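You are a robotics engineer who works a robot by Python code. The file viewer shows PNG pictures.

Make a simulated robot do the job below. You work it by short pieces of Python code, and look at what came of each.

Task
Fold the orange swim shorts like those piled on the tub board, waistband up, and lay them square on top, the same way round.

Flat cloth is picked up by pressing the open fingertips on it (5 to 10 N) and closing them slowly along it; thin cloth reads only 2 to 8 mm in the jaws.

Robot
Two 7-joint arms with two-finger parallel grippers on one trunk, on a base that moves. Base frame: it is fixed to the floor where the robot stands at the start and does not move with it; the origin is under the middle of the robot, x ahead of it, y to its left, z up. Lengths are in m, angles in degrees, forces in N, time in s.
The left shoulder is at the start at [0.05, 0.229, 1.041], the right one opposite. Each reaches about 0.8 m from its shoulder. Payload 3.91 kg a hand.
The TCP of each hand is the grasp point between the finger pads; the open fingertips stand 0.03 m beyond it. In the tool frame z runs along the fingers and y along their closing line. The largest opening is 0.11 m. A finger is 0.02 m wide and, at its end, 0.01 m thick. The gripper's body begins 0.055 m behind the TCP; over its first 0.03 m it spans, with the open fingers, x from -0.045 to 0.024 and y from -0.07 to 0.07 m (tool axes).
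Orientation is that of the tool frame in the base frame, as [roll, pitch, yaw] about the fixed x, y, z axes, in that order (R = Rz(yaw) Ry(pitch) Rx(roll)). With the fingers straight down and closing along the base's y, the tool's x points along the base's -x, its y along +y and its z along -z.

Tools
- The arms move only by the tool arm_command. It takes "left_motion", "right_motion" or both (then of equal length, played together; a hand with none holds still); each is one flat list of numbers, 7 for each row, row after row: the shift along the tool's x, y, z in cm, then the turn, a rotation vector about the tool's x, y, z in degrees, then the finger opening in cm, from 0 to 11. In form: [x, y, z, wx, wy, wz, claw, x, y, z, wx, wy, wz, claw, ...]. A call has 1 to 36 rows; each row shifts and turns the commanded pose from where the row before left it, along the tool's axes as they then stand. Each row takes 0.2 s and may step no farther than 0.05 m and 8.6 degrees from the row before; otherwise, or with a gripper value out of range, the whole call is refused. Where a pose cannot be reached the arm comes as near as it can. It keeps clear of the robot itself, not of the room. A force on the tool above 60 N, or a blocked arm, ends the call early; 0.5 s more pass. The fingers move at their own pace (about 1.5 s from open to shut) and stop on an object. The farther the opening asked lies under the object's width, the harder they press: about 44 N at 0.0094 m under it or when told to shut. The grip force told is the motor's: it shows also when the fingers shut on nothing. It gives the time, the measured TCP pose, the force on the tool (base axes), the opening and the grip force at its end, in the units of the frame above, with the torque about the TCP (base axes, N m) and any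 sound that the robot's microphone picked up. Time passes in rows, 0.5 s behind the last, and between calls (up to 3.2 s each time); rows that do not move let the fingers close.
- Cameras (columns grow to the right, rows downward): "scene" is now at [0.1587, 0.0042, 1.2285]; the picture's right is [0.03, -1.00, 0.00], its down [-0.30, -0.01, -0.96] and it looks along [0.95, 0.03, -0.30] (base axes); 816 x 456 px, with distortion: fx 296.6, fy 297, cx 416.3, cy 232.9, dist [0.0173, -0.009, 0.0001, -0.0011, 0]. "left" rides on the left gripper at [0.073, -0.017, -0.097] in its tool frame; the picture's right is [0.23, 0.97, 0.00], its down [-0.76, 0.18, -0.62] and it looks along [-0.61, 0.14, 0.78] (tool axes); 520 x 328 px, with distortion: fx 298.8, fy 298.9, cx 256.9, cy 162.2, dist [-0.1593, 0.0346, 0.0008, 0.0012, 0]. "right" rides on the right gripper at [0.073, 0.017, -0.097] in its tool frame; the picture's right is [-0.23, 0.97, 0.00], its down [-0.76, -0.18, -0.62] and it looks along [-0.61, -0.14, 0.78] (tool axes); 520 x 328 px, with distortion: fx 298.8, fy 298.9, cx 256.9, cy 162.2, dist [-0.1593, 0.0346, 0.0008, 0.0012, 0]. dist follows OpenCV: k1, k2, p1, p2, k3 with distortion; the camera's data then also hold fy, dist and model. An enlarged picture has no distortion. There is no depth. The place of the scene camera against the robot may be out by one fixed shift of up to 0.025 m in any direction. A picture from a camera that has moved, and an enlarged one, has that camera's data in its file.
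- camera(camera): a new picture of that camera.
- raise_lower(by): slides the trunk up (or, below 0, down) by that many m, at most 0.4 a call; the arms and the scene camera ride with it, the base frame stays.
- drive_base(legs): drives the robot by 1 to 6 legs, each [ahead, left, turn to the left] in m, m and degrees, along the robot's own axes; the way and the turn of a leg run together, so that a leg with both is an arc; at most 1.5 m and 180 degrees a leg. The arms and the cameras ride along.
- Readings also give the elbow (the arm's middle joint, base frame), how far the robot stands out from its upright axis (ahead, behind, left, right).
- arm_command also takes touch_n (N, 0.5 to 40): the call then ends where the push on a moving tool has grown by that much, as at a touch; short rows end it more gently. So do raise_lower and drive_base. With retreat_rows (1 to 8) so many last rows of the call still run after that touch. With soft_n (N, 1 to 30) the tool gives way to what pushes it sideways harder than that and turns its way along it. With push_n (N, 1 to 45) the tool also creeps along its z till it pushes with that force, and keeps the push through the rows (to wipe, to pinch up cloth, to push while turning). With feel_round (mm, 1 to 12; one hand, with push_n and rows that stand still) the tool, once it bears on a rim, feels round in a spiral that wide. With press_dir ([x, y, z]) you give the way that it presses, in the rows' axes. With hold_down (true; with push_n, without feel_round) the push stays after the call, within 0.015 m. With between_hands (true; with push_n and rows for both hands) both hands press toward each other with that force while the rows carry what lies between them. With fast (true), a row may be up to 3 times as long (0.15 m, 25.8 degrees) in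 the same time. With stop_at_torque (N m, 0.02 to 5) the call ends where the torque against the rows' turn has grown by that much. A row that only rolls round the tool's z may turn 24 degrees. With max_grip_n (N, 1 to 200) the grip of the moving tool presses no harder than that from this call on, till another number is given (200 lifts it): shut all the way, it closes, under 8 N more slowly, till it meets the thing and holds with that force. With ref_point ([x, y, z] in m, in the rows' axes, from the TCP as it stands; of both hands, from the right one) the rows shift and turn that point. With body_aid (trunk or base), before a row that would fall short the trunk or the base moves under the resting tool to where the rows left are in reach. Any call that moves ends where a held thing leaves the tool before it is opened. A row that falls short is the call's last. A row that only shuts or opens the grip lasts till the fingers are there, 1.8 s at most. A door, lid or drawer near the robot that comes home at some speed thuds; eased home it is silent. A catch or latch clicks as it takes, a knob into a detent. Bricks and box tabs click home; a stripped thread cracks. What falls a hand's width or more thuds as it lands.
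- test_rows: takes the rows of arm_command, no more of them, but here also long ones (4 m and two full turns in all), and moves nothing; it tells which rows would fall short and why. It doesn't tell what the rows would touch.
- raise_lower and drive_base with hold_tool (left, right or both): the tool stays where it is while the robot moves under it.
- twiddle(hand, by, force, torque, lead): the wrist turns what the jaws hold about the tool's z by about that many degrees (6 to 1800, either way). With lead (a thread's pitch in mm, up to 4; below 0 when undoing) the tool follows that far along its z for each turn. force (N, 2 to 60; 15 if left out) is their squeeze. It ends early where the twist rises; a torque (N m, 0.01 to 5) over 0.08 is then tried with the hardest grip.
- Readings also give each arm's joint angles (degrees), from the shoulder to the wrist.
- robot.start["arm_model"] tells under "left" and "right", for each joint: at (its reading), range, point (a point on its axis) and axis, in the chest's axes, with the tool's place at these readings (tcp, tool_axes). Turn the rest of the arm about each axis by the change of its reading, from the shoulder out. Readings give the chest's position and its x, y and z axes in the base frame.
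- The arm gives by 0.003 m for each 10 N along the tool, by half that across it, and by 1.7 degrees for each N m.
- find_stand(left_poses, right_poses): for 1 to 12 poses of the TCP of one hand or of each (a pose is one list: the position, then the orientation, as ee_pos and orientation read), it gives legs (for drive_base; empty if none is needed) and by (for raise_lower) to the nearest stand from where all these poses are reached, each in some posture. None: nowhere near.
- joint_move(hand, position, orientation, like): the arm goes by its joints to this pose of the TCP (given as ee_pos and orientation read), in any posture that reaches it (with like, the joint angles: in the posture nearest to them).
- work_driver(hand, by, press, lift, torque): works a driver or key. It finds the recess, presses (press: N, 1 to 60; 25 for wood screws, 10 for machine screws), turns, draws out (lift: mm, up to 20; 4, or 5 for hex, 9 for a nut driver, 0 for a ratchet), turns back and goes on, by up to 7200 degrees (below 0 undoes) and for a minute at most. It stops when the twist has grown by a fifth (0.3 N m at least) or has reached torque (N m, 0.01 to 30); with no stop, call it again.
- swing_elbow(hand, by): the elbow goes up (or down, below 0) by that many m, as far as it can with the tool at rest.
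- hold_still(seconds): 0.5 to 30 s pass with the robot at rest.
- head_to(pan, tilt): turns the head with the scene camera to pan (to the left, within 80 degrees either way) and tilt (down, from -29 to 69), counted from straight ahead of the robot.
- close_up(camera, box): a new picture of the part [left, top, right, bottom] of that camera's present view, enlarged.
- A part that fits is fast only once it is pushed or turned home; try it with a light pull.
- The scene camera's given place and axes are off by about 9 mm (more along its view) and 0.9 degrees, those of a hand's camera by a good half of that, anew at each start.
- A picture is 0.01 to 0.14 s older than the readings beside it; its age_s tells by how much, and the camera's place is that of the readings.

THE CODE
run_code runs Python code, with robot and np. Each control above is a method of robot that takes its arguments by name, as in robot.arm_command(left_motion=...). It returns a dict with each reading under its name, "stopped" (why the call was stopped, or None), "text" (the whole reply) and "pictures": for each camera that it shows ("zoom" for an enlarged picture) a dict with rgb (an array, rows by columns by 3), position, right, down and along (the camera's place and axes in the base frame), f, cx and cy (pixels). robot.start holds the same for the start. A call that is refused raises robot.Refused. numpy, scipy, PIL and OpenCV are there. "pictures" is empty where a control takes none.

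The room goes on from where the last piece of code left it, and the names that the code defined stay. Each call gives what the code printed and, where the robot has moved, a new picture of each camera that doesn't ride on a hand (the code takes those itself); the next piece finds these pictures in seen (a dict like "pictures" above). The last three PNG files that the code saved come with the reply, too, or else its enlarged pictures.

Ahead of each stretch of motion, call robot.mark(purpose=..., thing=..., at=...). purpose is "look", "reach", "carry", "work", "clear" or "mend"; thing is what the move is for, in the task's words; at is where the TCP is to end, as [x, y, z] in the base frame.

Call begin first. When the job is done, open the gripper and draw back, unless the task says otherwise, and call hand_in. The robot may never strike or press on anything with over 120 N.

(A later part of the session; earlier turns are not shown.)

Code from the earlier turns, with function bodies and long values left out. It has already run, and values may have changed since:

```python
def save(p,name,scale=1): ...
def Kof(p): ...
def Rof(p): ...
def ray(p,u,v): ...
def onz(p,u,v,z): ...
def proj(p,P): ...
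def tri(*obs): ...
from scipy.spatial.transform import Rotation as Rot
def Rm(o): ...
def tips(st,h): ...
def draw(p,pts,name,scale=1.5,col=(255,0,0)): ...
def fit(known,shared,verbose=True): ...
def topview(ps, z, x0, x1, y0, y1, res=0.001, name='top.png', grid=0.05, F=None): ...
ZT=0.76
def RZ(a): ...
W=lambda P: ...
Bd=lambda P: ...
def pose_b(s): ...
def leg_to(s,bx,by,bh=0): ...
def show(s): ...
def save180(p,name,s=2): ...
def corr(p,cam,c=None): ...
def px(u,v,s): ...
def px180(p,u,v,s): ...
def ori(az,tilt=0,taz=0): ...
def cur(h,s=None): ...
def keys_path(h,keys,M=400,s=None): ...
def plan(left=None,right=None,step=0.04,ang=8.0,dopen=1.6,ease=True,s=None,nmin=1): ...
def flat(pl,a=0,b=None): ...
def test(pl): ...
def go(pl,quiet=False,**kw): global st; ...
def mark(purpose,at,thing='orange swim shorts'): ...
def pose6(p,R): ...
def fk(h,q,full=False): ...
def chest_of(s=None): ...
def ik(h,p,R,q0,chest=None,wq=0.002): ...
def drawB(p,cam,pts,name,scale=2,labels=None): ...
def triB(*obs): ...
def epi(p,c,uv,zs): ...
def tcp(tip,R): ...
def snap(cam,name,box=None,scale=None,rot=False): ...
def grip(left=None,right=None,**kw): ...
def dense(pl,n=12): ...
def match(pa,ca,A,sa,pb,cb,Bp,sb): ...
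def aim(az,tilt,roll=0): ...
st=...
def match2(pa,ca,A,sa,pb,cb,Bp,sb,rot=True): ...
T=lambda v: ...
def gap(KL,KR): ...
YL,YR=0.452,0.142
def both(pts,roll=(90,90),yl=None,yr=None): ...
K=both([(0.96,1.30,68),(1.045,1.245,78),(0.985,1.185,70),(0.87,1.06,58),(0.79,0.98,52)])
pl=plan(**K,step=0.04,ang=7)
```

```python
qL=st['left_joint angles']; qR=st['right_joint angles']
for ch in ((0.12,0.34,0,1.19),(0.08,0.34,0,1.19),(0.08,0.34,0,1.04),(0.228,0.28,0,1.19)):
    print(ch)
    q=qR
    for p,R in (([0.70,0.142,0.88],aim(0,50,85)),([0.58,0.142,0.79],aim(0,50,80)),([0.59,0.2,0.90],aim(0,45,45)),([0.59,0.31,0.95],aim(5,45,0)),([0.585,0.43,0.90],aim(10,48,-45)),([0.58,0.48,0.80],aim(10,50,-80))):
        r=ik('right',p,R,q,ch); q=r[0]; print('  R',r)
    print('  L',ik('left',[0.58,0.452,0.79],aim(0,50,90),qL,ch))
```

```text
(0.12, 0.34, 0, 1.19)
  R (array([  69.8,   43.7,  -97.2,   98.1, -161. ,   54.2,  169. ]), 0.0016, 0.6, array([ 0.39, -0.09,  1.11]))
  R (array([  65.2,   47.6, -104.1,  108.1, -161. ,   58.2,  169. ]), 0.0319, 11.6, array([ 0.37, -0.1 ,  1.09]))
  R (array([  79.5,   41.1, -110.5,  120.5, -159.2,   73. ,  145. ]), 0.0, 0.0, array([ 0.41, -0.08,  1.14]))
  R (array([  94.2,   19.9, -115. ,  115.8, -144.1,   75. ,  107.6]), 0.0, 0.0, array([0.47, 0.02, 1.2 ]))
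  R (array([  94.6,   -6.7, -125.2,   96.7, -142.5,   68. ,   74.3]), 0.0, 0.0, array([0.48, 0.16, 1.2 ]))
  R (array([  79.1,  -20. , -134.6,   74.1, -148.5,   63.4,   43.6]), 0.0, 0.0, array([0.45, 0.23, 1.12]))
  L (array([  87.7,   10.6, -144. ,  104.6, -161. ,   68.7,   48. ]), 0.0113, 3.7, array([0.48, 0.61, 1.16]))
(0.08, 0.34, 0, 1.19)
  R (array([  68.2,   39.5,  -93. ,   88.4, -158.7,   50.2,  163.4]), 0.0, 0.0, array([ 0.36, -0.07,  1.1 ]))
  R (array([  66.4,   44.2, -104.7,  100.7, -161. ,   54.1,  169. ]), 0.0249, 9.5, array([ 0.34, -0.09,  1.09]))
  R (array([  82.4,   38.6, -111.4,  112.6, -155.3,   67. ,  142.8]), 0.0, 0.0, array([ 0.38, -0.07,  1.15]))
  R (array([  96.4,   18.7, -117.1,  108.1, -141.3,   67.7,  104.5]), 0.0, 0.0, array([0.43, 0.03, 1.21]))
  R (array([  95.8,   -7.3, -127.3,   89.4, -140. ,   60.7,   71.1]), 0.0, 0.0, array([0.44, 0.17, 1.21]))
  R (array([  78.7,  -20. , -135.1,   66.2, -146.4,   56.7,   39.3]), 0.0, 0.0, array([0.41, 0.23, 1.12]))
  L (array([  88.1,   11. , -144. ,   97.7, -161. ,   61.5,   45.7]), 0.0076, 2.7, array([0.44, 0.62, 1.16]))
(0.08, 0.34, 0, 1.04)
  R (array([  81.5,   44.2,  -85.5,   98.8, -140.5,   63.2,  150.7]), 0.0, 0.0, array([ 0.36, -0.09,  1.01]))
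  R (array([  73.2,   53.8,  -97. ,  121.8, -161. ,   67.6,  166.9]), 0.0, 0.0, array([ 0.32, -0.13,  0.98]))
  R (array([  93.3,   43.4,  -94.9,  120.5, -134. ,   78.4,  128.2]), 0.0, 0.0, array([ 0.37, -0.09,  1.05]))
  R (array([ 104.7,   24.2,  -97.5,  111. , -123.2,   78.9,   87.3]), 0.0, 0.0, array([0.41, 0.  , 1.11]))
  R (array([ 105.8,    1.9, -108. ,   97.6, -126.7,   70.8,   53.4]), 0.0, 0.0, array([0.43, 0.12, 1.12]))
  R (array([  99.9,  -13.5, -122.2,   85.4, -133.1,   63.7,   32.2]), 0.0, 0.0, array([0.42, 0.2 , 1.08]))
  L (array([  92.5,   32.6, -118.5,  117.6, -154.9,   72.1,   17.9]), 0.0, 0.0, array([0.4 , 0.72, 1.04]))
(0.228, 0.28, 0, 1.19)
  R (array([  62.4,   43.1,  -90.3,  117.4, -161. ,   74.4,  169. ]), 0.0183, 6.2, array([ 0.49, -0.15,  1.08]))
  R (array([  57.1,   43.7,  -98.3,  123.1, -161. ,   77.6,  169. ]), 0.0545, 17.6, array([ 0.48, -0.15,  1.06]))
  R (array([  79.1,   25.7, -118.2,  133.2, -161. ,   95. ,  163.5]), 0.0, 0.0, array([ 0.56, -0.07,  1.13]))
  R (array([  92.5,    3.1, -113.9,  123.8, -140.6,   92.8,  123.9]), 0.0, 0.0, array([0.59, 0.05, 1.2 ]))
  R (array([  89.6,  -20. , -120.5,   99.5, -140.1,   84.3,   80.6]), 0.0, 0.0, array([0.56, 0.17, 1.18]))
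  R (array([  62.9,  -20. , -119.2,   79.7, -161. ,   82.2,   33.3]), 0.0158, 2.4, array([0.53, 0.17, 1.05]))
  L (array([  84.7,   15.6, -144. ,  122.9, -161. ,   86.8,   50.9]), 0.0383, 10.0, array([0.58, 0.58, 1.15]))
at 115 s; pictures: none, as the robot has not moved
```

```python
mark('work',[0.58,0.142,0.785])
st=robot.raise_lower(by=-0.17,hold_tool='both'); print(st['stopped'])
st=robot.drive_base(legs=[leg_to(st,0.09,0.33)],hold_tool='both'); show(st)
K=both([(0.69,0.88,53),(0.62,0.82,57),(0.572,0.787,60)],roll=(90,84))
pl=plan(**K,step=0.03,ang=7); test(pl)
```

```text
None
left p [0.79  0.451 0.981] z [ 0.79 -0.   -0.62] y [-0.62 -0.   -0.79] F [0.1, -0.5, 0.1] open 0.0038 grip 5.7 q [109.6, 21.7, -109.0, 71.6, -113.9, 53.4, -26.6] elb [0.42 0.65 1.11]
right p [0.791 0.139 0.981] z [ 0.79 -0.01 -0.61] y [-0.61  0.   -0.79] F [0.5, 0.4, 0.2] open 0.0029 grip 44.1 q [91.4, 31.4, -78.0, 74.8, -129.2, 65.0, 137.9] elb [ 0.41 -0.05  1.03]
t 122.3 base [0.09  0.332 0.1  ] chest z 1.022 stopped None
11 rows: right hand would fall short: row 10, 11 (row 10: joint 5, 7 at its end (1 is at the shoulder); short by 0.031 m and 2.0 degrees; another posture of the arm reaches the last pose; with body_aid the robot looks for a place from which the rows are in reach)
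at 123 s; pictures: scene
```

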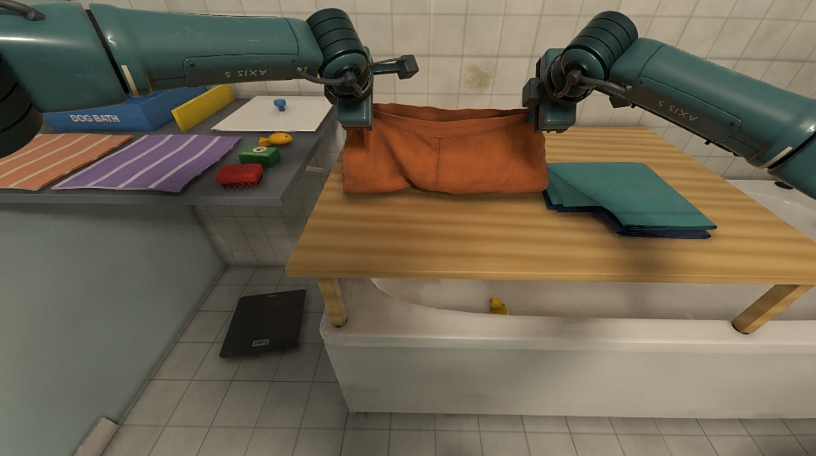

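```python
pts=[(0.69,0.88),(0.615,0.815),(0.555,0.787)]
K=dict(left=[([x,YL,z],aim(0,t,90),None) for (x,z),t in zip(pts,(50,50,52))],
       right=[([x,YR,z],aim(a,t,r),None) for (x,z),(a,t,r) in zip(pts,((3,48,85),(6,45,80),(8,44,76)))])
pl=plan(**K,step=0.03,ang=7); tt=robot.test_rows(**flat(pl))['text']; print(tt)
if 'every row' in tt:
    go(pl); a4=snap('scene','a.png',[230,90,650,330],1.6)
```

```text
every row is in reach
left p [0.554 0.451 0.788] z [ 0.79 -0.   -0.62] y [-0.62 -0.   -0.79] F [0.7, -0.1, 0.8] open 0.0038 grip 5.5 q [95.5, 35.5, -121.5, 127.0, -157.9, 77.2, 22.3] elb [0.4  0.72 1.04]
right p [0.555 0.142 0.787] z [ 0.69  0.09 -0.72] y [-0.66 -0.33 -0.67] F [1.2, -0.3, 1.1] open 0.0032 grip 43.3 q [71.5, 57.4, -90.5, 128.1, -150.4, 67.5, 151.3] elb [ 0.31 -0.15  0.96]
t 125.8 base [0.09  0.332 0.1  ] chest z 1.0219 stopped None
["left joints allow a turn about the tool's z of: [220.0, -170.0]", "right joints allow a turn about the tool's z of: [70.0, -360.0]"]
at 126 s; pictures: scene, a.png
```

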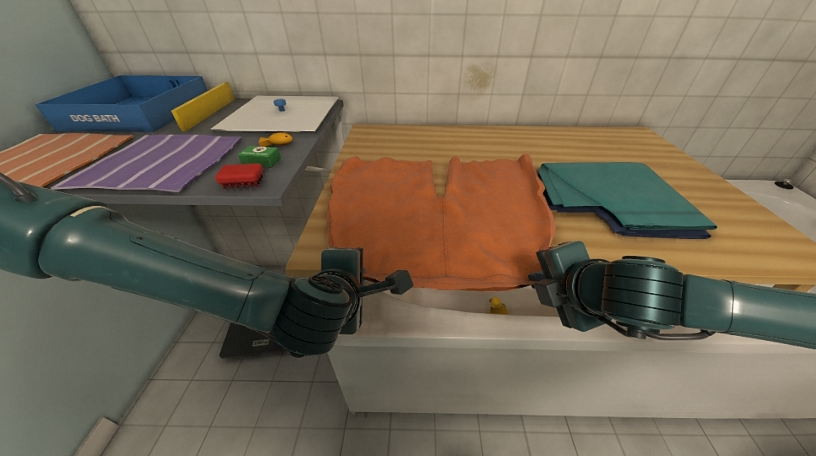

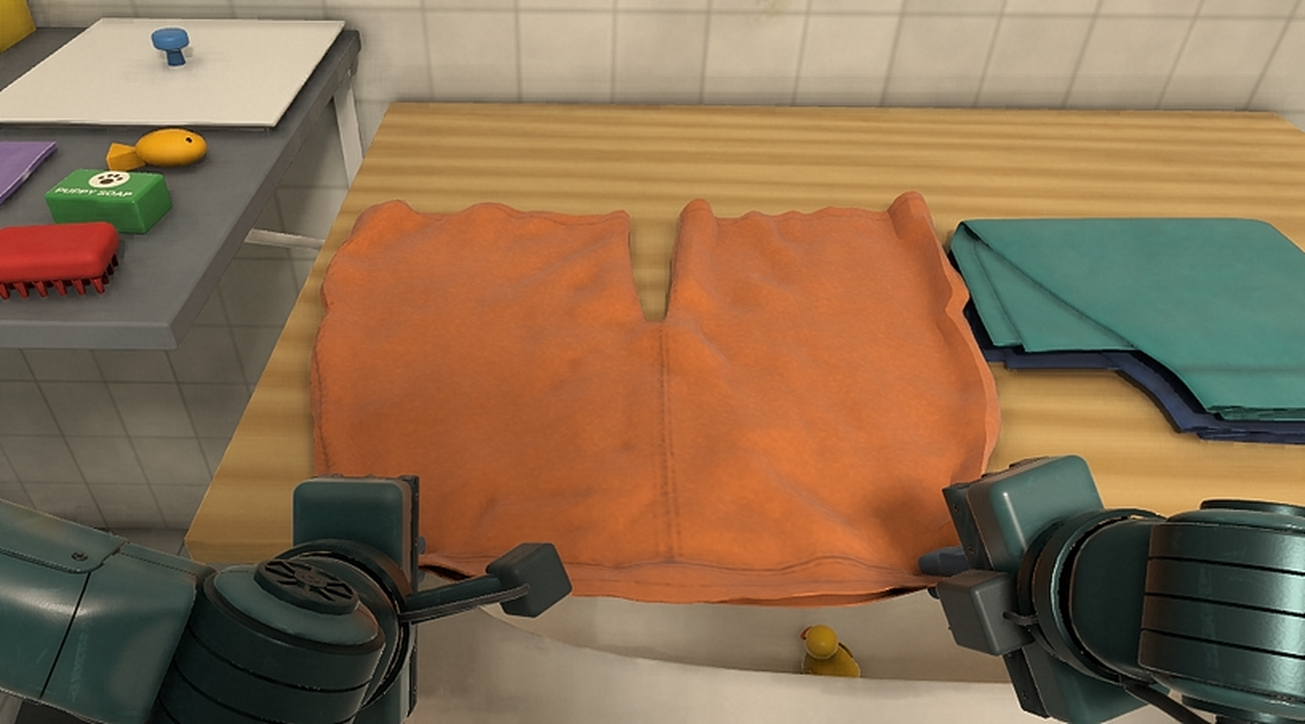

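```python
S5=seen['scene']
_=topview([corr(p,'scene') for p in (S5,a4)],ZT+0.007,0.5,1.2,-0.35,0.7,0.0009,F=W,name='a.png')
c6=snap('right','c.png',None,2); c7=snap('left','b.png',None,2)
```

```text
at 126 s; pictures: a.png, c.png, b.png
```

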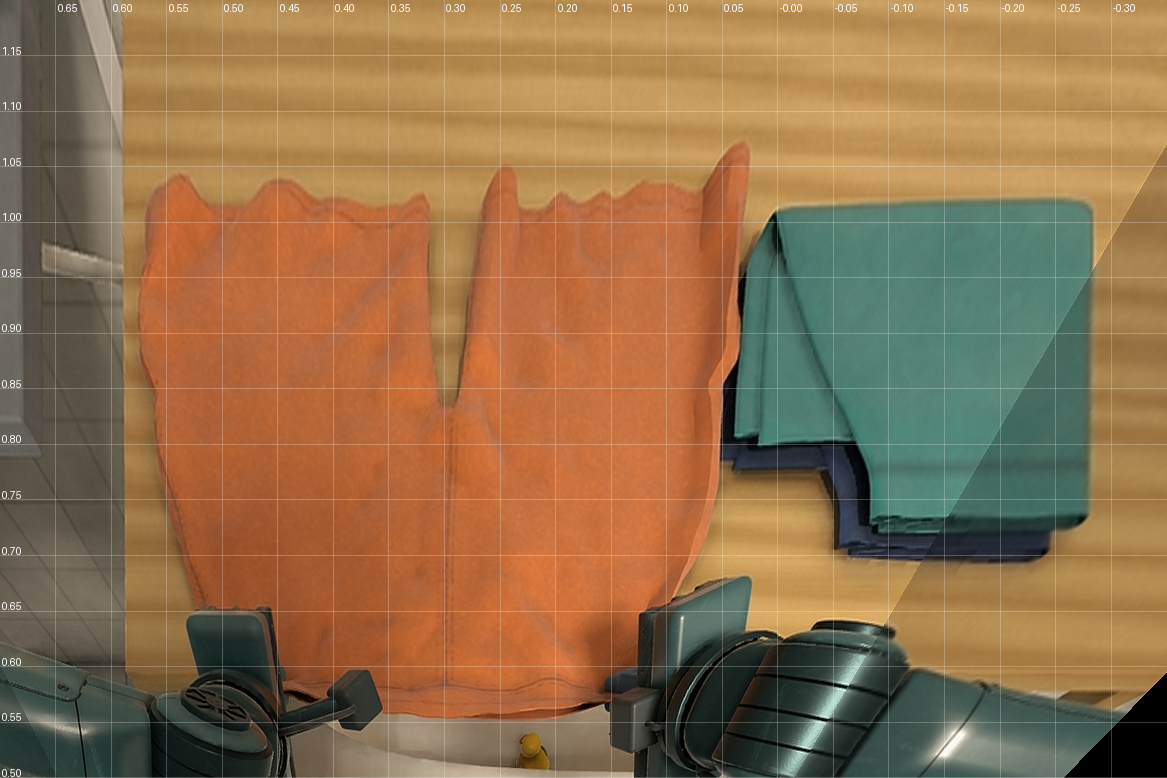

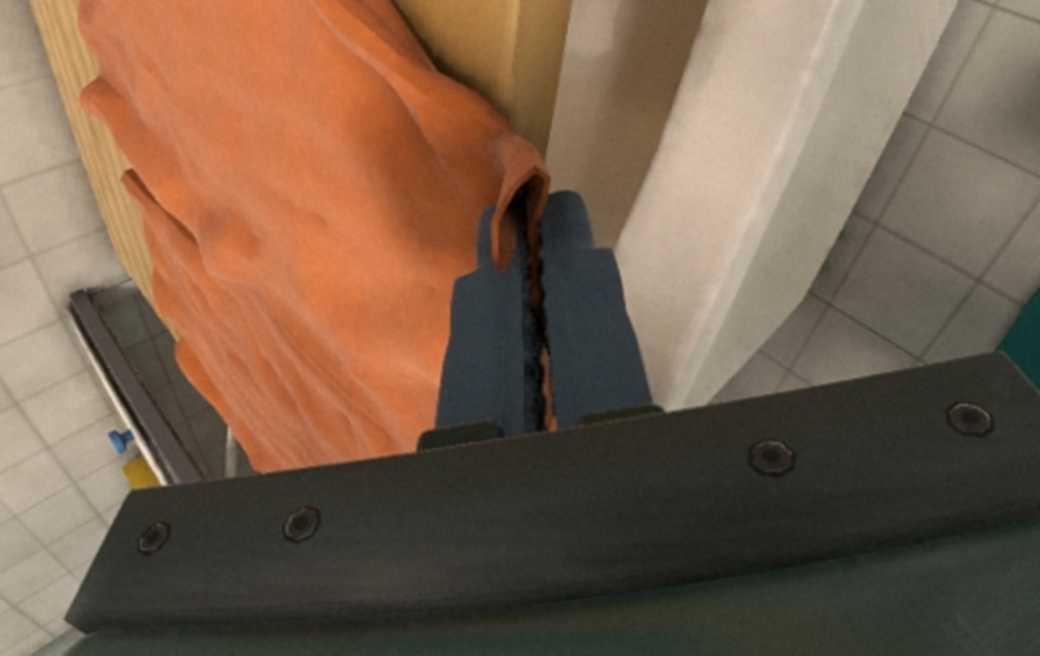

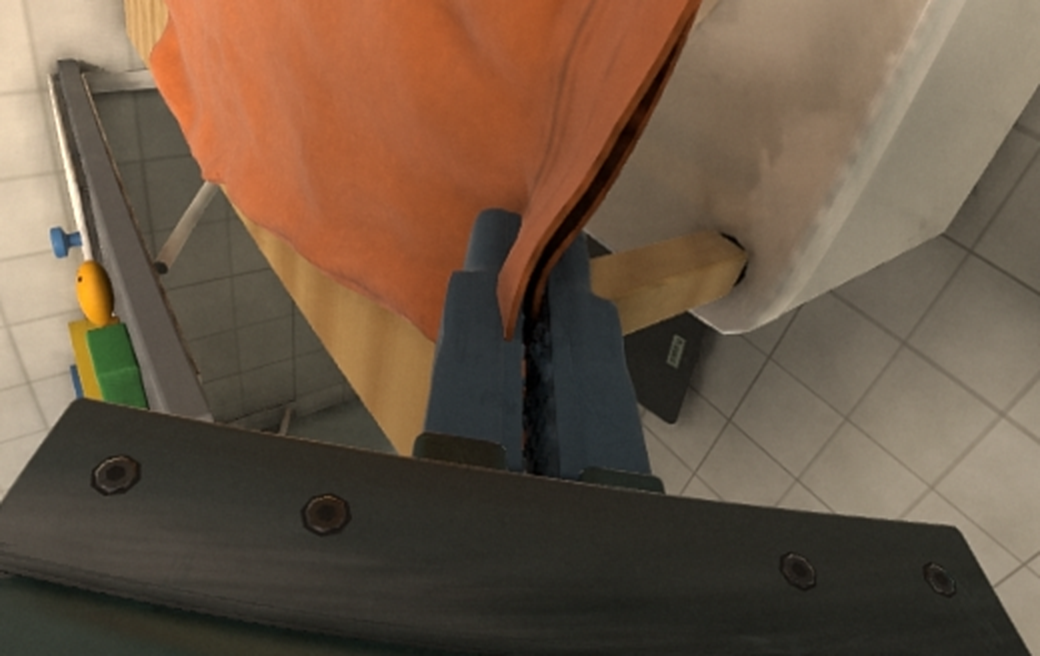

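```python
pL,RLm=cur('left')
KR=[([0.562,0.185,0.875],aim(6,48,40),None),([0.568,0.30,0.925],aim(4,52,-5),None),([0.562,0.41,0.885],aim(2,55,-50),None),([0.555,0.467,0.795],aim(0,58,-88),None)]
KL=[(None,None,None),(pL-0.005*RLm[:,2],None,2.5),(pL-0.06*RLm[:,2]+[0,0.11,-0.0],aim(-15,60,90),4),([0.50,0.68,0.83],aim(-30,65,90),5)]
pl=plan(left=KL,right=KR,step=0.03,ang=8.0,dopen=0.6); test(pl)
fL=keys_path('left',KL); fR=keys_path('right',KR); t=np.linspace(0,4,17); a,b=fL(t),fR(t)
camL=a[0]+a[1].apply([0.073,-0.017,-0.097]); camR=b[0]+b[1].apply([0.073,0.017,-0.097])
print(np.round(np.linalg.norm(camL-camR,axis=1),2)); print(np.round(np.linalg.norm(camL-(b[0]+b[1].apply([0,0,-0.08])),axis=1),2))
```

```text
21 rows: left hand would fall short: row 13, 14, 15, 16, 17, 18, 19, 20 (row 13: joint 3, 5 at its end (1 is at the shoulder); short by 0.017 m and 2.0 degrees; another posture of the arm reaches the last pose; with body_aid the robot looks for a place from which the rows are in reach)
right hand would fall short: row 19 (row 19: the arm would meet the other arm; short by 0.014 m and 4.0 degrees; the last pose is in reach with the trunk moved by -0.15 m; with body_aid the robot looks for a place from which the rows are in reach)
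[0.32 0.31 0.31 0.29 0.28 0.27 0.25 0.23 0.21 0.19 0.18 0.17 0.15 0.14 0.13 0.13 0.15]
[0.25 0.24 0.23 0.22 0.21 0.2  0.18 0.16 0.14 0.13 0.12 0.13 0.14 0.15 0.17 0.19 0.22]
at 126 s; pictures: scene
```

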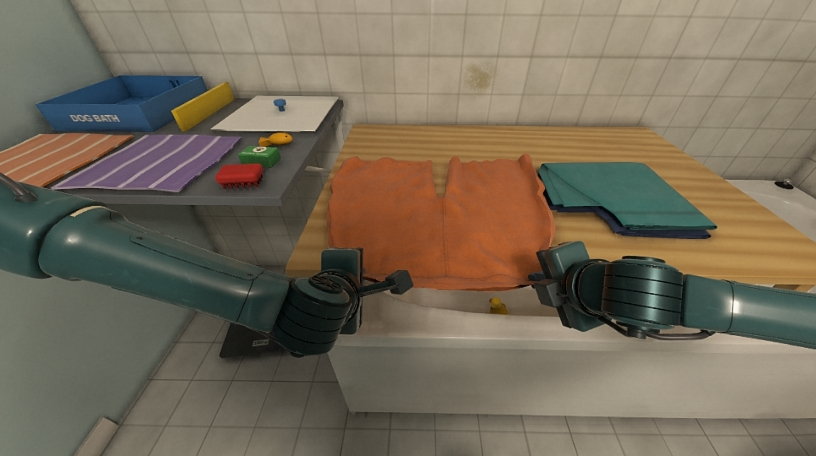

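```python
def hand(side,tilt,splay=30):
    # cloth plane: forward, pitched down; hands turned inward in that plane, cameras inward
    R=aim(0,tilt,90 if side=='left' else -90)
    n=np.cross(R[:,2],[0,1,0]); n/=np.linalg.norm(n)
    if n[2]<0: n=-n
    return Rot.from_rotvec(n*np.radians(-splay if side=='left' else splay)).as_matrix()@R
print(np.round(hand('left',60),2),np.round(hand('right',60),2))
qL=st['left_joint angles']; qR=[100,0,-115,95,-130,65,40]
for ch in ((0.09,0.33,0,1.02),(0.09,0.39,0,0.92),(0.09,0.39,0,0.84),(0.05,0.39,0,0.92)):
    print(ch)
    for t in (60,85,100):
        print('  L',t,ik('left',[0.555,0.465,0.755],hand('left',t),qL,ch),'\n  R',t,ik('right',[0.555,0.325,0.755],hand('right',t),qR,ch))
    print('  Rend',ik('right',[0.555,0.467,0.79],hand('right',58,15),qR,ch))
    print('  Laway',ik('left',[0.54,0.70,0.85],hand('left',55,40),qL,ch))
```

```text
[[-0.43 -0.5   0.75]
 [-0.87 -0.   -0.5 ]
 [ 0.25 -0.87 -0.43]] [[-0.43  0.5   0.75]
 [ 0.87 -0.    0.5 ]
 [ 0.25  0.87 -0.43]]
(0.09, 0.33, 0, 1.02)
  L 60 (array([  16.5,   49.4,  -42.4,  122.6, -161. ,   35.8,  -42.5]), 0.0, 0.0, array([0.21, 0.79, 0.82])) 
  R 60 (array([  -5.2,  -18.3,  -10.1,  116.2, -161. ,   58. , -112.4]), 0.0104, 3.6, array([0.13, 0.2 , 0.73]))
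  L 85 (array([  -5.9,   30.3,  -22.2,  116.6, -161. ,   11.9,  -81.1]), 0.0, 0.0, array([0.13, 0.71, 0.75])) 
  R 85 (array([ 111.9,  -18.3, -144. ,  117.1, -161. ,   88.4,   65.6]), 0.076, 16.7, array([0.42, 0.21, 1.11]))
  L 100 (array([  -6.2,   29. ,  -24.2,  108.8, -161. ,   -8.6,  -90.7]), 0.0, 0.0, array([0.13, 0.7 , 0.74])) 
  R 100 (array([ 110.3,  -20. , -144. ,  116.5, -161. ,   99.4,   61.7]), 0.0886, 22.1, array([0.42, 0.22, 1.1 ]))
  Rend (array([ 100.3,  -11.1, -123.6,   98. , -149.5,   69.6,   40.1]), 0.0, 0.0, array([0.44, 0.18, 1.06]))
  Laway (array([ 113.5,   84.5, -144. ,  102.4, -161. ,  -25.7,  -10.8]), 0.0515, 8.8, array([0.18, 0.87, 1.02]))
(0.09, 0.39, 0, 0.92)
  L 60 (array([  56.4,   50.2,  -71.7,  130.7, -161. ,   52.4,  -16.8]), 0.0001, 0.0, array([0.32, 0.84, 0.81])) 
  R 60 (array([  52.5,   47. ,  -67.5,  130.2, -161. ,   55. ,  -20. ]), 0.0001, 0.0, array([ 0.32, -0.05,  0.79]))
  L 85 (array([  -0.4,    9.8,  -18.3,  129. , -161. ,   39.6,  -93.9]), 0.0, 0.0, array([0.16, 0.67, 0.61])) 
  R 85 (array([ 130.4,  -11.3, -144. ,  133. , -161. ,   86.3,   71.4]), 0.0738, 15.4, array([0.38, 0.23, 1.1 ]))
  L 100 (array([ 126.9,  -16.5, -144. ,  133.1, -161. ,  102.8,   69.8]), 0.0993, 17.4, array([0.38, 0.52, 1.08])) 
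  R 100 (array([ 126.9,  -17.5, -144. ,  132.1, -161. ,  102.3,   70. ]), 0.0955, 16.8, array([0.38, 0.27, 1.08]))
  Rend (array([ 113.9,    3.7, -116.5,  113.8, -141.3,   69.2,   33.7]), 0.0, 0.0, array([0.43, 0.16, 1.04]))
  Laway (array([ 120.7,   94.1, -116.6,  118.4,  -57.5,   36.6, -102.3]), 0.0, 0.0, array([0.14, 0.93, 0.91]))
(0.09, 0.39, 0, 0.84)
  L 60 (array([ 110.6,   49.8, -113. ,  133.3, -152.6,   45. ,   10.4]), 0.0, 0.0, array([0.34, 0.84, 0.91])) 
  R 60 (array([ 117.2,   45.2, -120.1,  132.8, -155.6,   44. ,   18.7]), 0.0, 0.0, array([ 0.35, -0.05,  0.94]))
  L 85 (array([   9.2,    0.6,  -14.2,  135.7, -161. ,   59.6,  -95.7]), 0.0001, 0.0, array([0.21, 0.62, 0.54])) 
  R 85 (array([   6. ,  -15.5,   -9.5,  135.1, -161. ,   64.2, -112.2]), 0.0002, 0.1, array([0.19, 0.25, 0.55]))
  L 100 (array([   4.8,    9.5,  -18.4,  132.3, -161. ,   34.4,  -98.4]), 0.0, 0.0, array([0.18, 0.66, 0.54])) 
  R 100 (array([ 141.4,  -16.1, -144. ,  137.2, -161. ,   95.7,   75.1]), 0.0771, 13.6, array([0.34, 0.26, 1.06]))
  Rend (array([ 121.8,    7.7, -108.6,  113.5, -129. ,   68.2,   24.1]), 0.0, 0.0, array([0.41, 0.14, 1.  ]))
  Laway (array([ 119.5,   90.9, -100.9,  115.6,  -57.6,   47. ,  -92. ]), 0.0, 0.0, array([0.15, 0.93, 0.84]))
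(0.05, 0.39, 0, 0.92)
  L 60 (array([  75.4,   49.4,  -90.3,  122.5, -161. ,   43.8,   -6. ]), 0.0, 0.0, array([0.31, 0.84, 0.87])) 
  R 60 (array([  73.8,   47.4,  -88.4,  122. , -161. ,   45.6,   -6.9]), 0.0, 0.0, array([ 0.32, -0.05,  0.86]))
  L 85 (array([   7.9,   13.5,  -20.8,  121.5, -161. ,   37.2,  -88. ]), 0.0, 0.0, array([0.16, 0.68, 0.62])) 
  R 85 (array([   7.2,    9.3,  -20. ,  121.1, -161. ,   38.5,  -92.1]), 0.0, 0.0, array([0.16, 0.12, 0.62]))
  L 100 (array([   5.3,   15.9,  -23.1,  116.3, -161. ,   15.2,  -95.7]), 0.0, 0.0, array([0.15, 0.7 , 0.62])) 
  R 100 (array([ 125.9,  -13.8, -144. ,  125.1, -161. ,   94.6,   65.4]), 0.0984, 20.1, array([0.35, 0.25, 1.08]))
  Rend (array([ 112.8,    4.5, -117.9,  106.8, -141.3,   63. ,   29.6]), 0.0, 0.0, array([0.39, 0.15, 1.03]))
  Laway (array([  99.6,   86.4,  -97.5,  110.7,  -53.5,   34.6, -105.7]), 0.0, 0.0, array([0.14, 0.93, 0.92]))
at 126 s; pictures: none, as the robot has not moved
```

```python
for ch in ((0.0,0.39,0,1.02),(0.0,0.39,0,0.94),(0.0,0.39,0,0.88),(-0.06,0.39,0,0.94),(0.05,0.39,0,0.88)):
    print(ch)
    for t in (52,65):
        print('  L',t,ik('left',[0.555,0.465,0.745],hand('left',t),[95,45,-100,110,-130,45,-10],ch))
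    print('  Rend',ik('right',[0.555,0.467,0.79],hand('right',52,15),qR,ch))
    print('  Laway',ik('left',[0.55,0.72,0.86],hand('left',40,20),[95,45,-100,110,-130,45,-10],ch))
print('now',ik('left',[0.55,0.72,0.87],hand('left',35,15),qL),ik('left',[0.53,0.58,0.83],hand('left',42,10),qL))
```

```text
(0.0, 0.39, 0, 1.02)
  L 52 (array([  69.8,   41.3,  -96.1,  101.3, -160.5,   29.8,   -6.1]), 0.0, 0.0, array([0.28, 0.81, 0.93]))
  L 65 (array([  25.8,   29.3,  -43.3,  102. , -161. ,   33.7,  -55.7]), 0.0, 0.0, array([0.18, 0.76, 0.78]))
  Rend (array([ 100.5,    1.3, -124.4,   90.5, -145.3,   51.1,   28.2]), 0.0, 0.0, array([0.36, 0.17, 1.07]))
  Laway (array([ 90.5,  72.5, -94.8, 100.7, -89.3,  41.8, -69.8]), 0.0, 0.0, array([0.16, 0.91, 1.02]))
(0.0, 0.39, 0, 0.94)
  L 52 (array([  83.4,   43.7,  -99.3,  107.9, -146.9,   33.9,   -9.4]), 0.0, 0.0, array([0.29, 0.82, 0.91]))
  L 65 (array([  48.1,   40.9,  -62.2,  110.2, -161. ,   39.6,  -32. ]), 0.0, 0.0, array([0.24, 0.81, 0.78]))
  Rend (array([ 109.4,    4.3, -118.9,   94.3, -133.9,   52.1,   19.8]), 0.0, 0.0, array([0.35, 0.16, 1.03]))
  Laway (array([ 97.2,  72. , -88.5,  99.9, -85.2,  53.8, -69.5]), 0.0, 0.0, array([0.16, 0.91, 0.95]))
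(0.0, 0.39, 0, 0.88)
  L 52 (array([  92.9,   44.5,  -99.8,  110.3, -135.2,   36.5,  -13.7]), 0.0, 0.0, array([0.28, 0.82, 0.89]))
  L 65 (array([  82.7,   46.3,  -93.7,  113.8, -160.8,   37.7,   -5.5]), 0.0, 0.0, array([0.28, 0.83, 0.85]))
  Rend (array([ 114.4,    6.6, -113.5,   94.6, -125. ,   53.9,   11.5]), 0.0, 0.0, array([0.34, 0.14, 1.  ]))
  Laway (array([101.9,  69.7, -83.8,  96.7, -82.6,  62.8, -69.3]), 0.0, 0.0, array([0.17, 0.9 , 0.91]))
(-0.06, 0.39, 0, 0.94)
  L 52 (array([  86.9,   37.2, -102.7,   92.9, -135.7,   25.7,  -18. ]), 0.0, 0.0, array([0.25, 0.79, 0.92]))
  L 65 (array([  68.7,   39.1,  -83.9,   95.9, -161. ,   28.3,  -17.2]), 0.0, 0.0, array([0.23, 0.8 , 0.85]))
  Rend (array([ 106.4,    2.1, -119.6,   79.7, -128.4,   44. ,    9.4]), 0.0, 0.0, array([0.29, 0.17, 1.02]))
  Laway (array([ 92.7,  61.6, -83.5,  84.5, -84.1,  55.3, -75.7]), 0.0, 0.0, array([0.15, 0.88, 0.95]))
(0.05, 0.39, 0, 0.88)
  L 52 (array([  91.4,   48.7,  -98.4,  121.7, -141.5,   42.7,   -7.3]), 0.0, 0.0, array([0.32, 0.84, 0.88]))
  L 65 (array([  66.8,   49.3,  -77.5,  124.8, -161. ,   47.4,  -14.6]), 0.0, 0.0, array([0.3 , 0.84, 0.8 ]))
  Rend (array([ 116.6,    7.5, -112.1,  104.9, -127.1,   60.2,   18.9]), 0.0, 0.0, array([0.38, 0.14, 1.01]))
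  Laway (array([105.2,  77.7, -85.5, 107.8, -82.3,  63.5, -65.6]), 0.0, 0.0, array([0.18, 0.92, 0.9 ]))
now (array([ 108.1,   89.5, -108.5,  113.3,  -88.9,   51.9,  -71.5]), 0.0, 0.0, array([0.16, 0.87, 1.02])) (array([ 108.5,   73.5, -122.5,  134.1, -135.8,   49.8,  -15.1]), 0.0, 0.0, array([0.24, 0.85, 1.04]))
at 126 s; pictures: none, as the robot has not moved
```

```python
KR=[([0.562,0.185,0.875],aim(8,48,40),None),([0.568,0.29,0.925],aim(10,50,-5),None),([0.562,0.405,0.885],aim(12,52,-48),None),([0.555,0.467,0.795],hand('right',52,15),None)]
KL=[(None,None,2.2),([0.522,0.475,0.83],hand('left',44,5),3),([0.53,0.64,0.87],hand('left',37,12),4),([0.55,0.74,0.89],hand('left',35,15),5)]
pl=plan(left=KL,right=KR,step=0.035,ang=8.0,dopen=0.6); tt=robot.test_rows(**flat(pl))['text']; print(len(pl['left']),tt)
if 'every row' in tt:
    mark('work',KR[-1][0]); go(pl); a4=snap('scene','a.png',[230,90,650,330],1.6); c6=snap('right','c.png',None,2)
```

```text
22 every row is in reach
left p [0.55 0.74 0.89] z [ 0.56 -0.25 -0.79] y [-0.82  0.   -0.58] F [0.2, 0.2, 0.2] open 0.0498 grip 0.1 q [118.0, 91.0, -114.3, 109.8, -85.0, 56.0, -77.1] elb [0.15 0.87 1.02]
right p [0.553 0.467 0.795] z [ 0.76  0.26 -0.6 ] y [ 0.62 -0.    0.79] F [0.4, -1.2, 0.6] open 0.0029 grip 44.1 q [101.6, -9.8, -121.1, 97.2, -142.3, 64.9, 36.2] elb [0.44 0.17 1.07]
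t 130.8 base [0.09  0.332 0.1  ] chest z 1.0218 stopped None
["left joints allow a turn about the tool's z of: [90.0, -250.0]", "right joints allow a turn about the tool's z of: [170.0, -60.0]"]
at 132 s; pictures: scene, a.png, c.png
```

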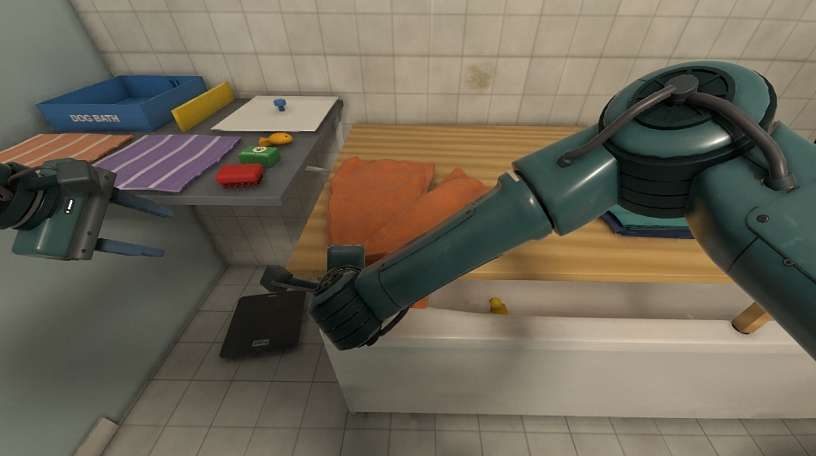

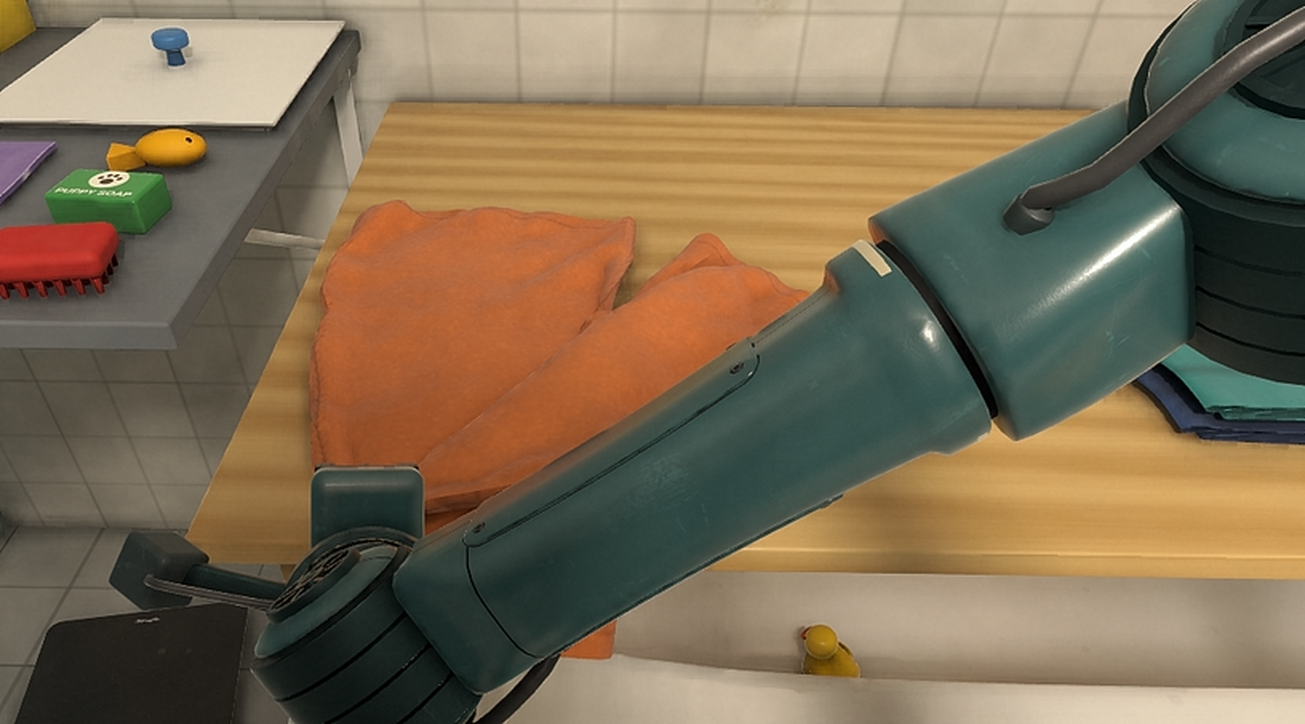

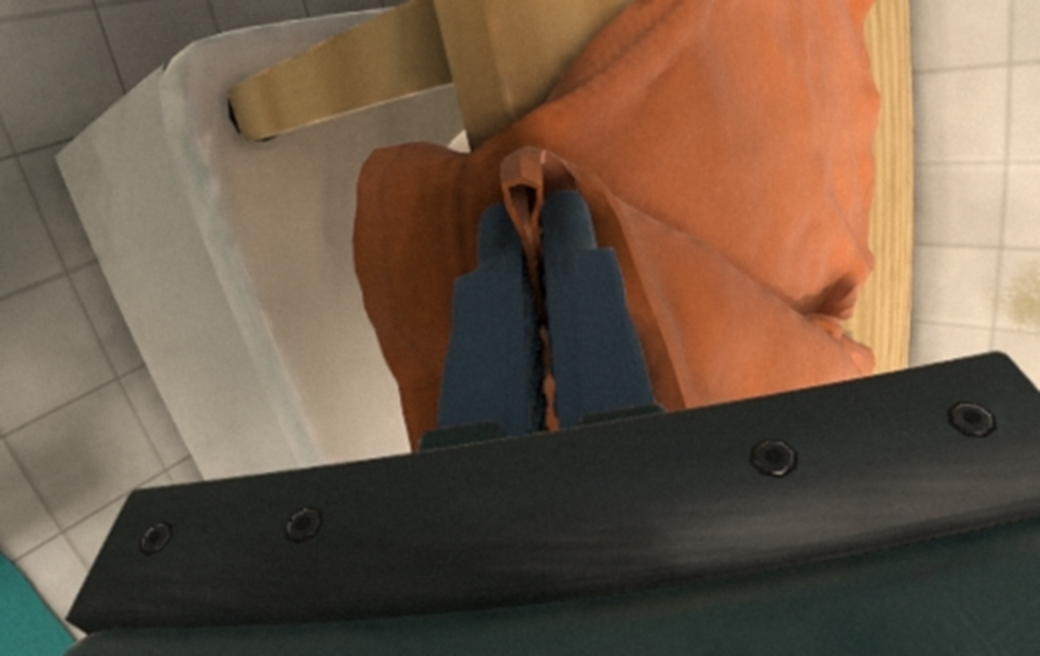

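```python
c7=snap('left','b.png',None,2.4); a5=snap('scene','a.png',[280,200,520,350],1.6)
_=topview([corr(p,'scene') for p in (seen['scene'],a4)],ZT+0.007,0.45,1.15,-0.1,0.7,0.0009,F=W,name='c.png')
```

```text
at 135 s; pictures: b.png, a.png, c.png
```

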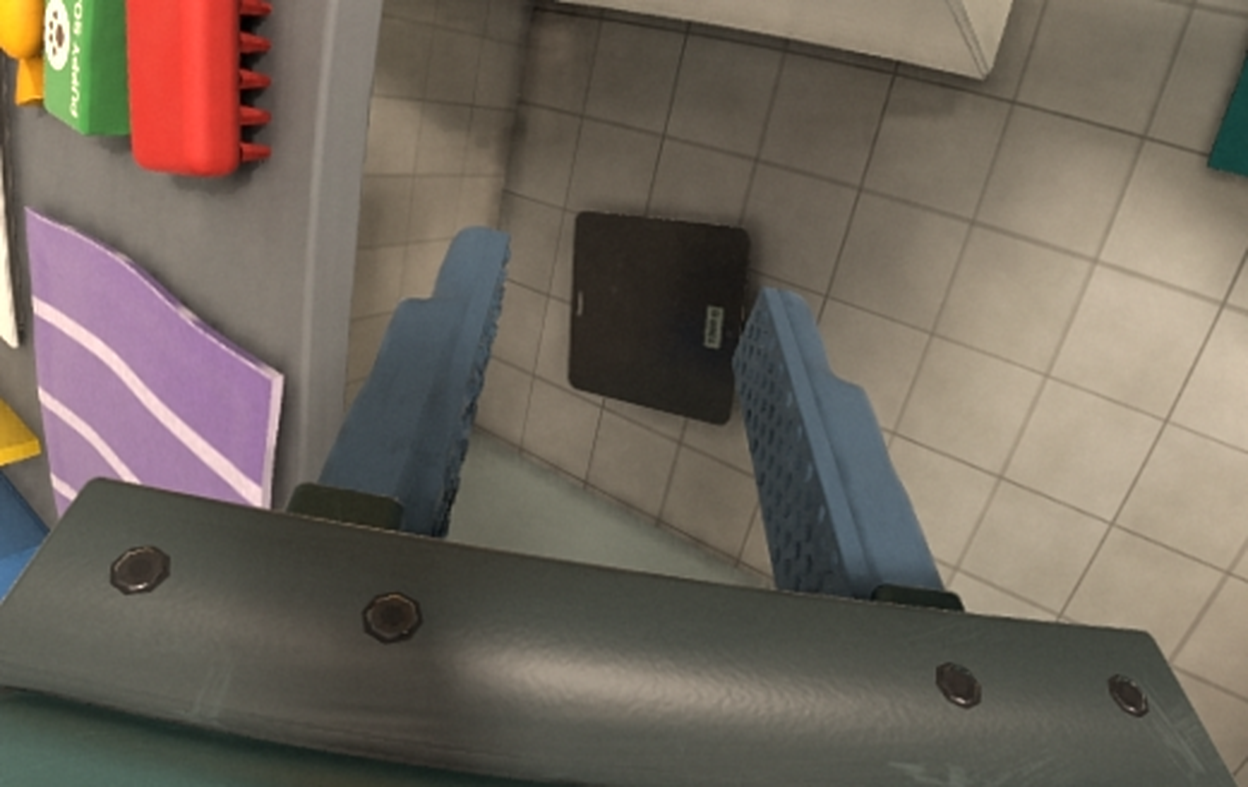

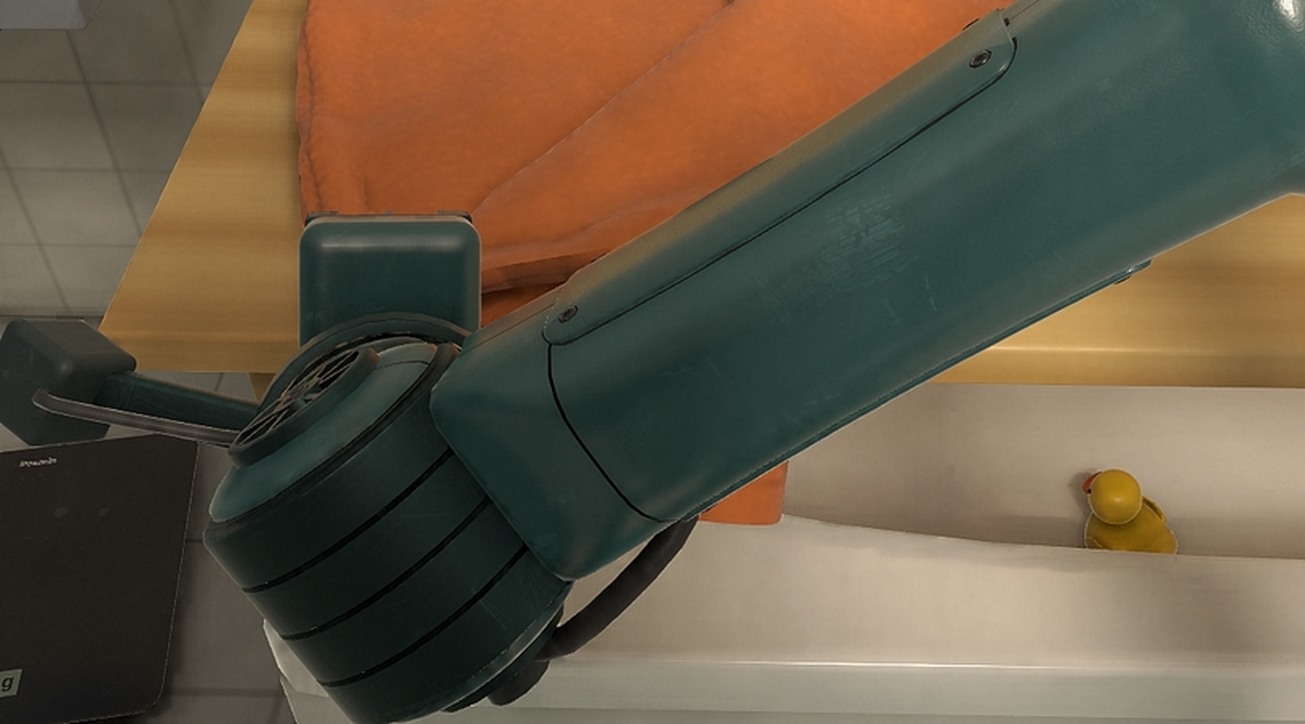

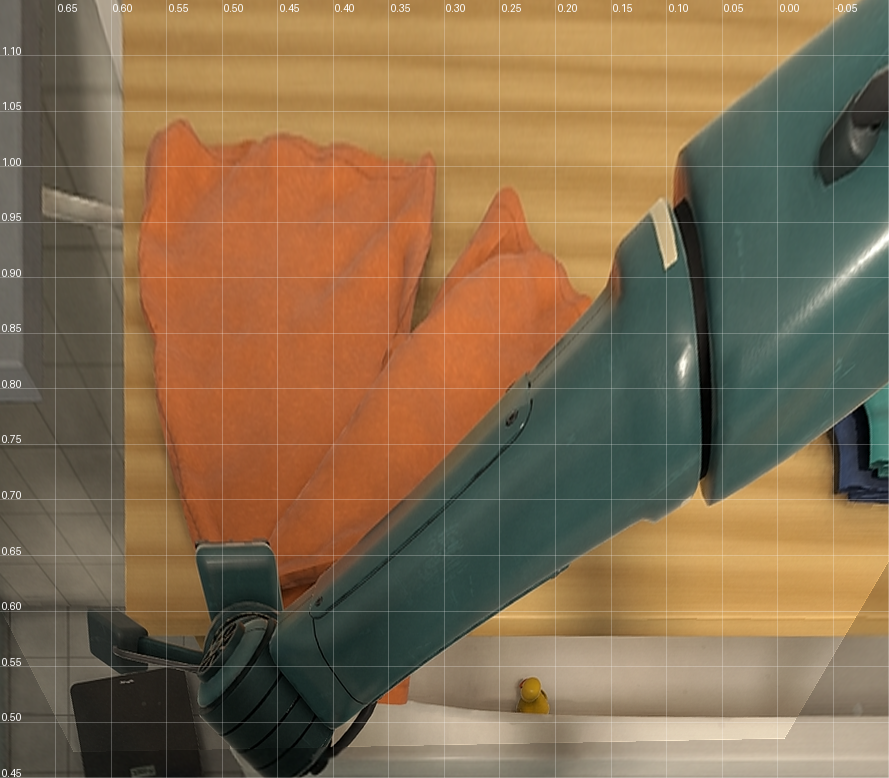

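```python
show(st)
KR=[([0.585,0.40,0.885],aim(14,50,-45),None),([0.625,0.285,0.915],aim(16,48,0),None),([0.655,0.18,0.865],aim(17,46,45),None),([0.665,0.14,0.803],aim(17,45,82),None)]
pl=plan(right=KR,step=0.035,ang=8.0); tt=robot.test_rows(**flat(pl))['text']; print(len(pl['right']),tt)
if 'every row' in tt:
    mark('mend',KR[-1][0]); go(pl); a4=snap('scene','a.png',[230,90,650,330],1.6); c6=snap('right','c.png',None,2)
```

```text
left p [0.55 0.74 0.89] z [ 0.56 -0.25 -0.79] y [-0.82  0.   -0.58] F [0.2, 0.2, 0.2] open 0.0498 grip 0.1 q [118.0, 91.0, -114.3, 109.8, -85.0, 56.0, -77.1] elb [0.15 0.87 1.02]
right p [0.553 0.467 0.795] z [ 0.76  0.26 -0.6 ] y [ 0.62 -0.    0.79] F [0.4, -1.2, 0.6] open 0.0029 grip 44.1 q [101.6, -9.8, -121.1, 97.2, -142.3, 64.9, 36.2] elb [0.44 0.17 1.07]
t 130.8 base [0.09  0.332 0.1  ] chest z 1.0218 stopped None
["left joints allow a turn about the tool's z of: [90.0, -250.0]", "right joints allow a turn about the tool's z of: [170.0, -60.0]"]
22 every row is in reach
left p [0.551 0.74  0.89 ] z [ 0.55 -0.26 -0.79] y [-0.82  0.   -0.57] F [0.4, -0.1, 0.4] open 0.0498 grip 0.0 q [117.9, 90.7, -114.3, 109.5, -84.8, 56.3, -77.1] elb [0.16 0.87 1.02]
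right p [0.666 0.14  0.804] z [ 0.68  0.21 -0.7 ] y [-0.62 -0.34 -0.7 ] F [-0.1, -0.2, 0.4] open 0.0029 grip 43.9 q [73.7, 50.4, -84.6, 104.1, -134.6, 51.4, 131.3] elb [ 0.34 -0.13  0.96]
t 139.4 base [0.09  0.332 0.1  ] chest z 1.0233 stopped None
["right joints allow a turn about the tool's z of: [90.0, -350.0]"]
at 141 s; pictures: scene, a.png, c.png
```

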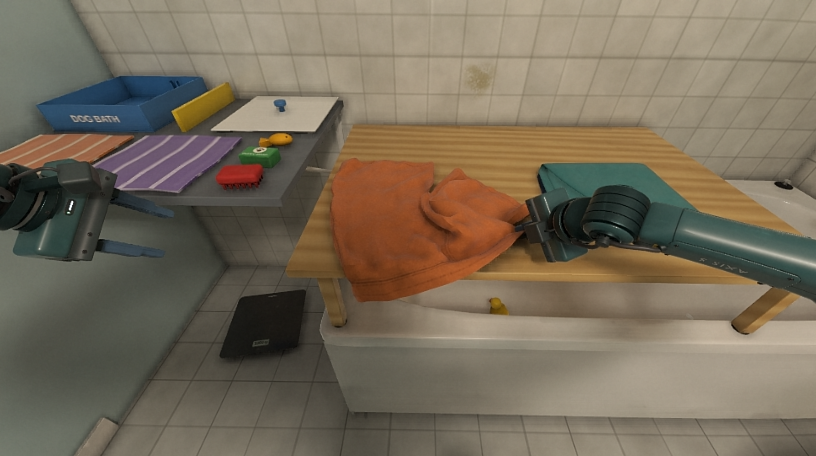

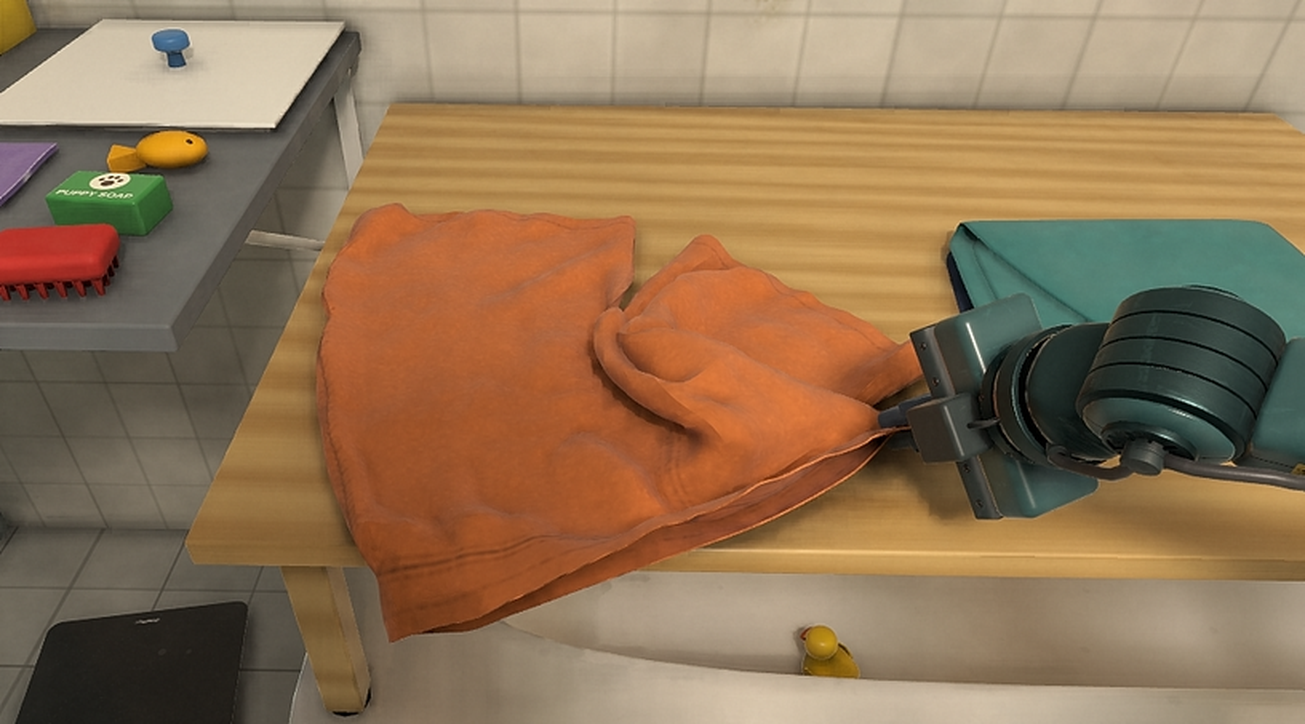

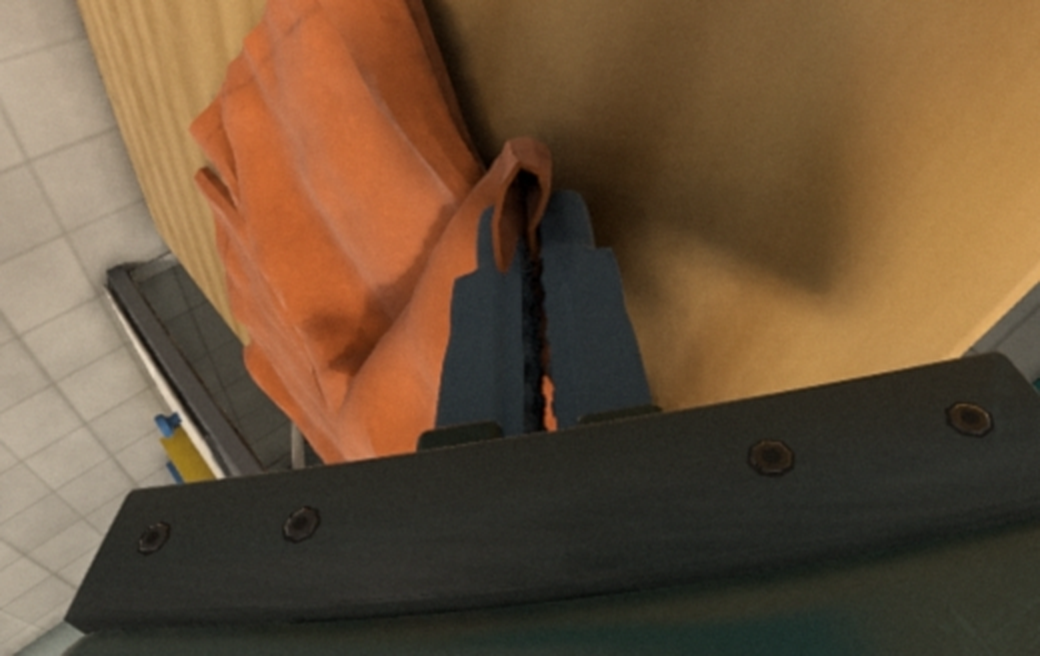

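```python
a5=snap('scene','a.png',[340,200,540,310],1.7)
_=topview([corr(p,'scene') for p in (seen['scene'],a4,a5)],ZT+0.007,0.48,1.1,-0.05,0.65,0.0007,F=W,name='c.png')
```

```text
at 141 s; pictures: a.png, c.png
```

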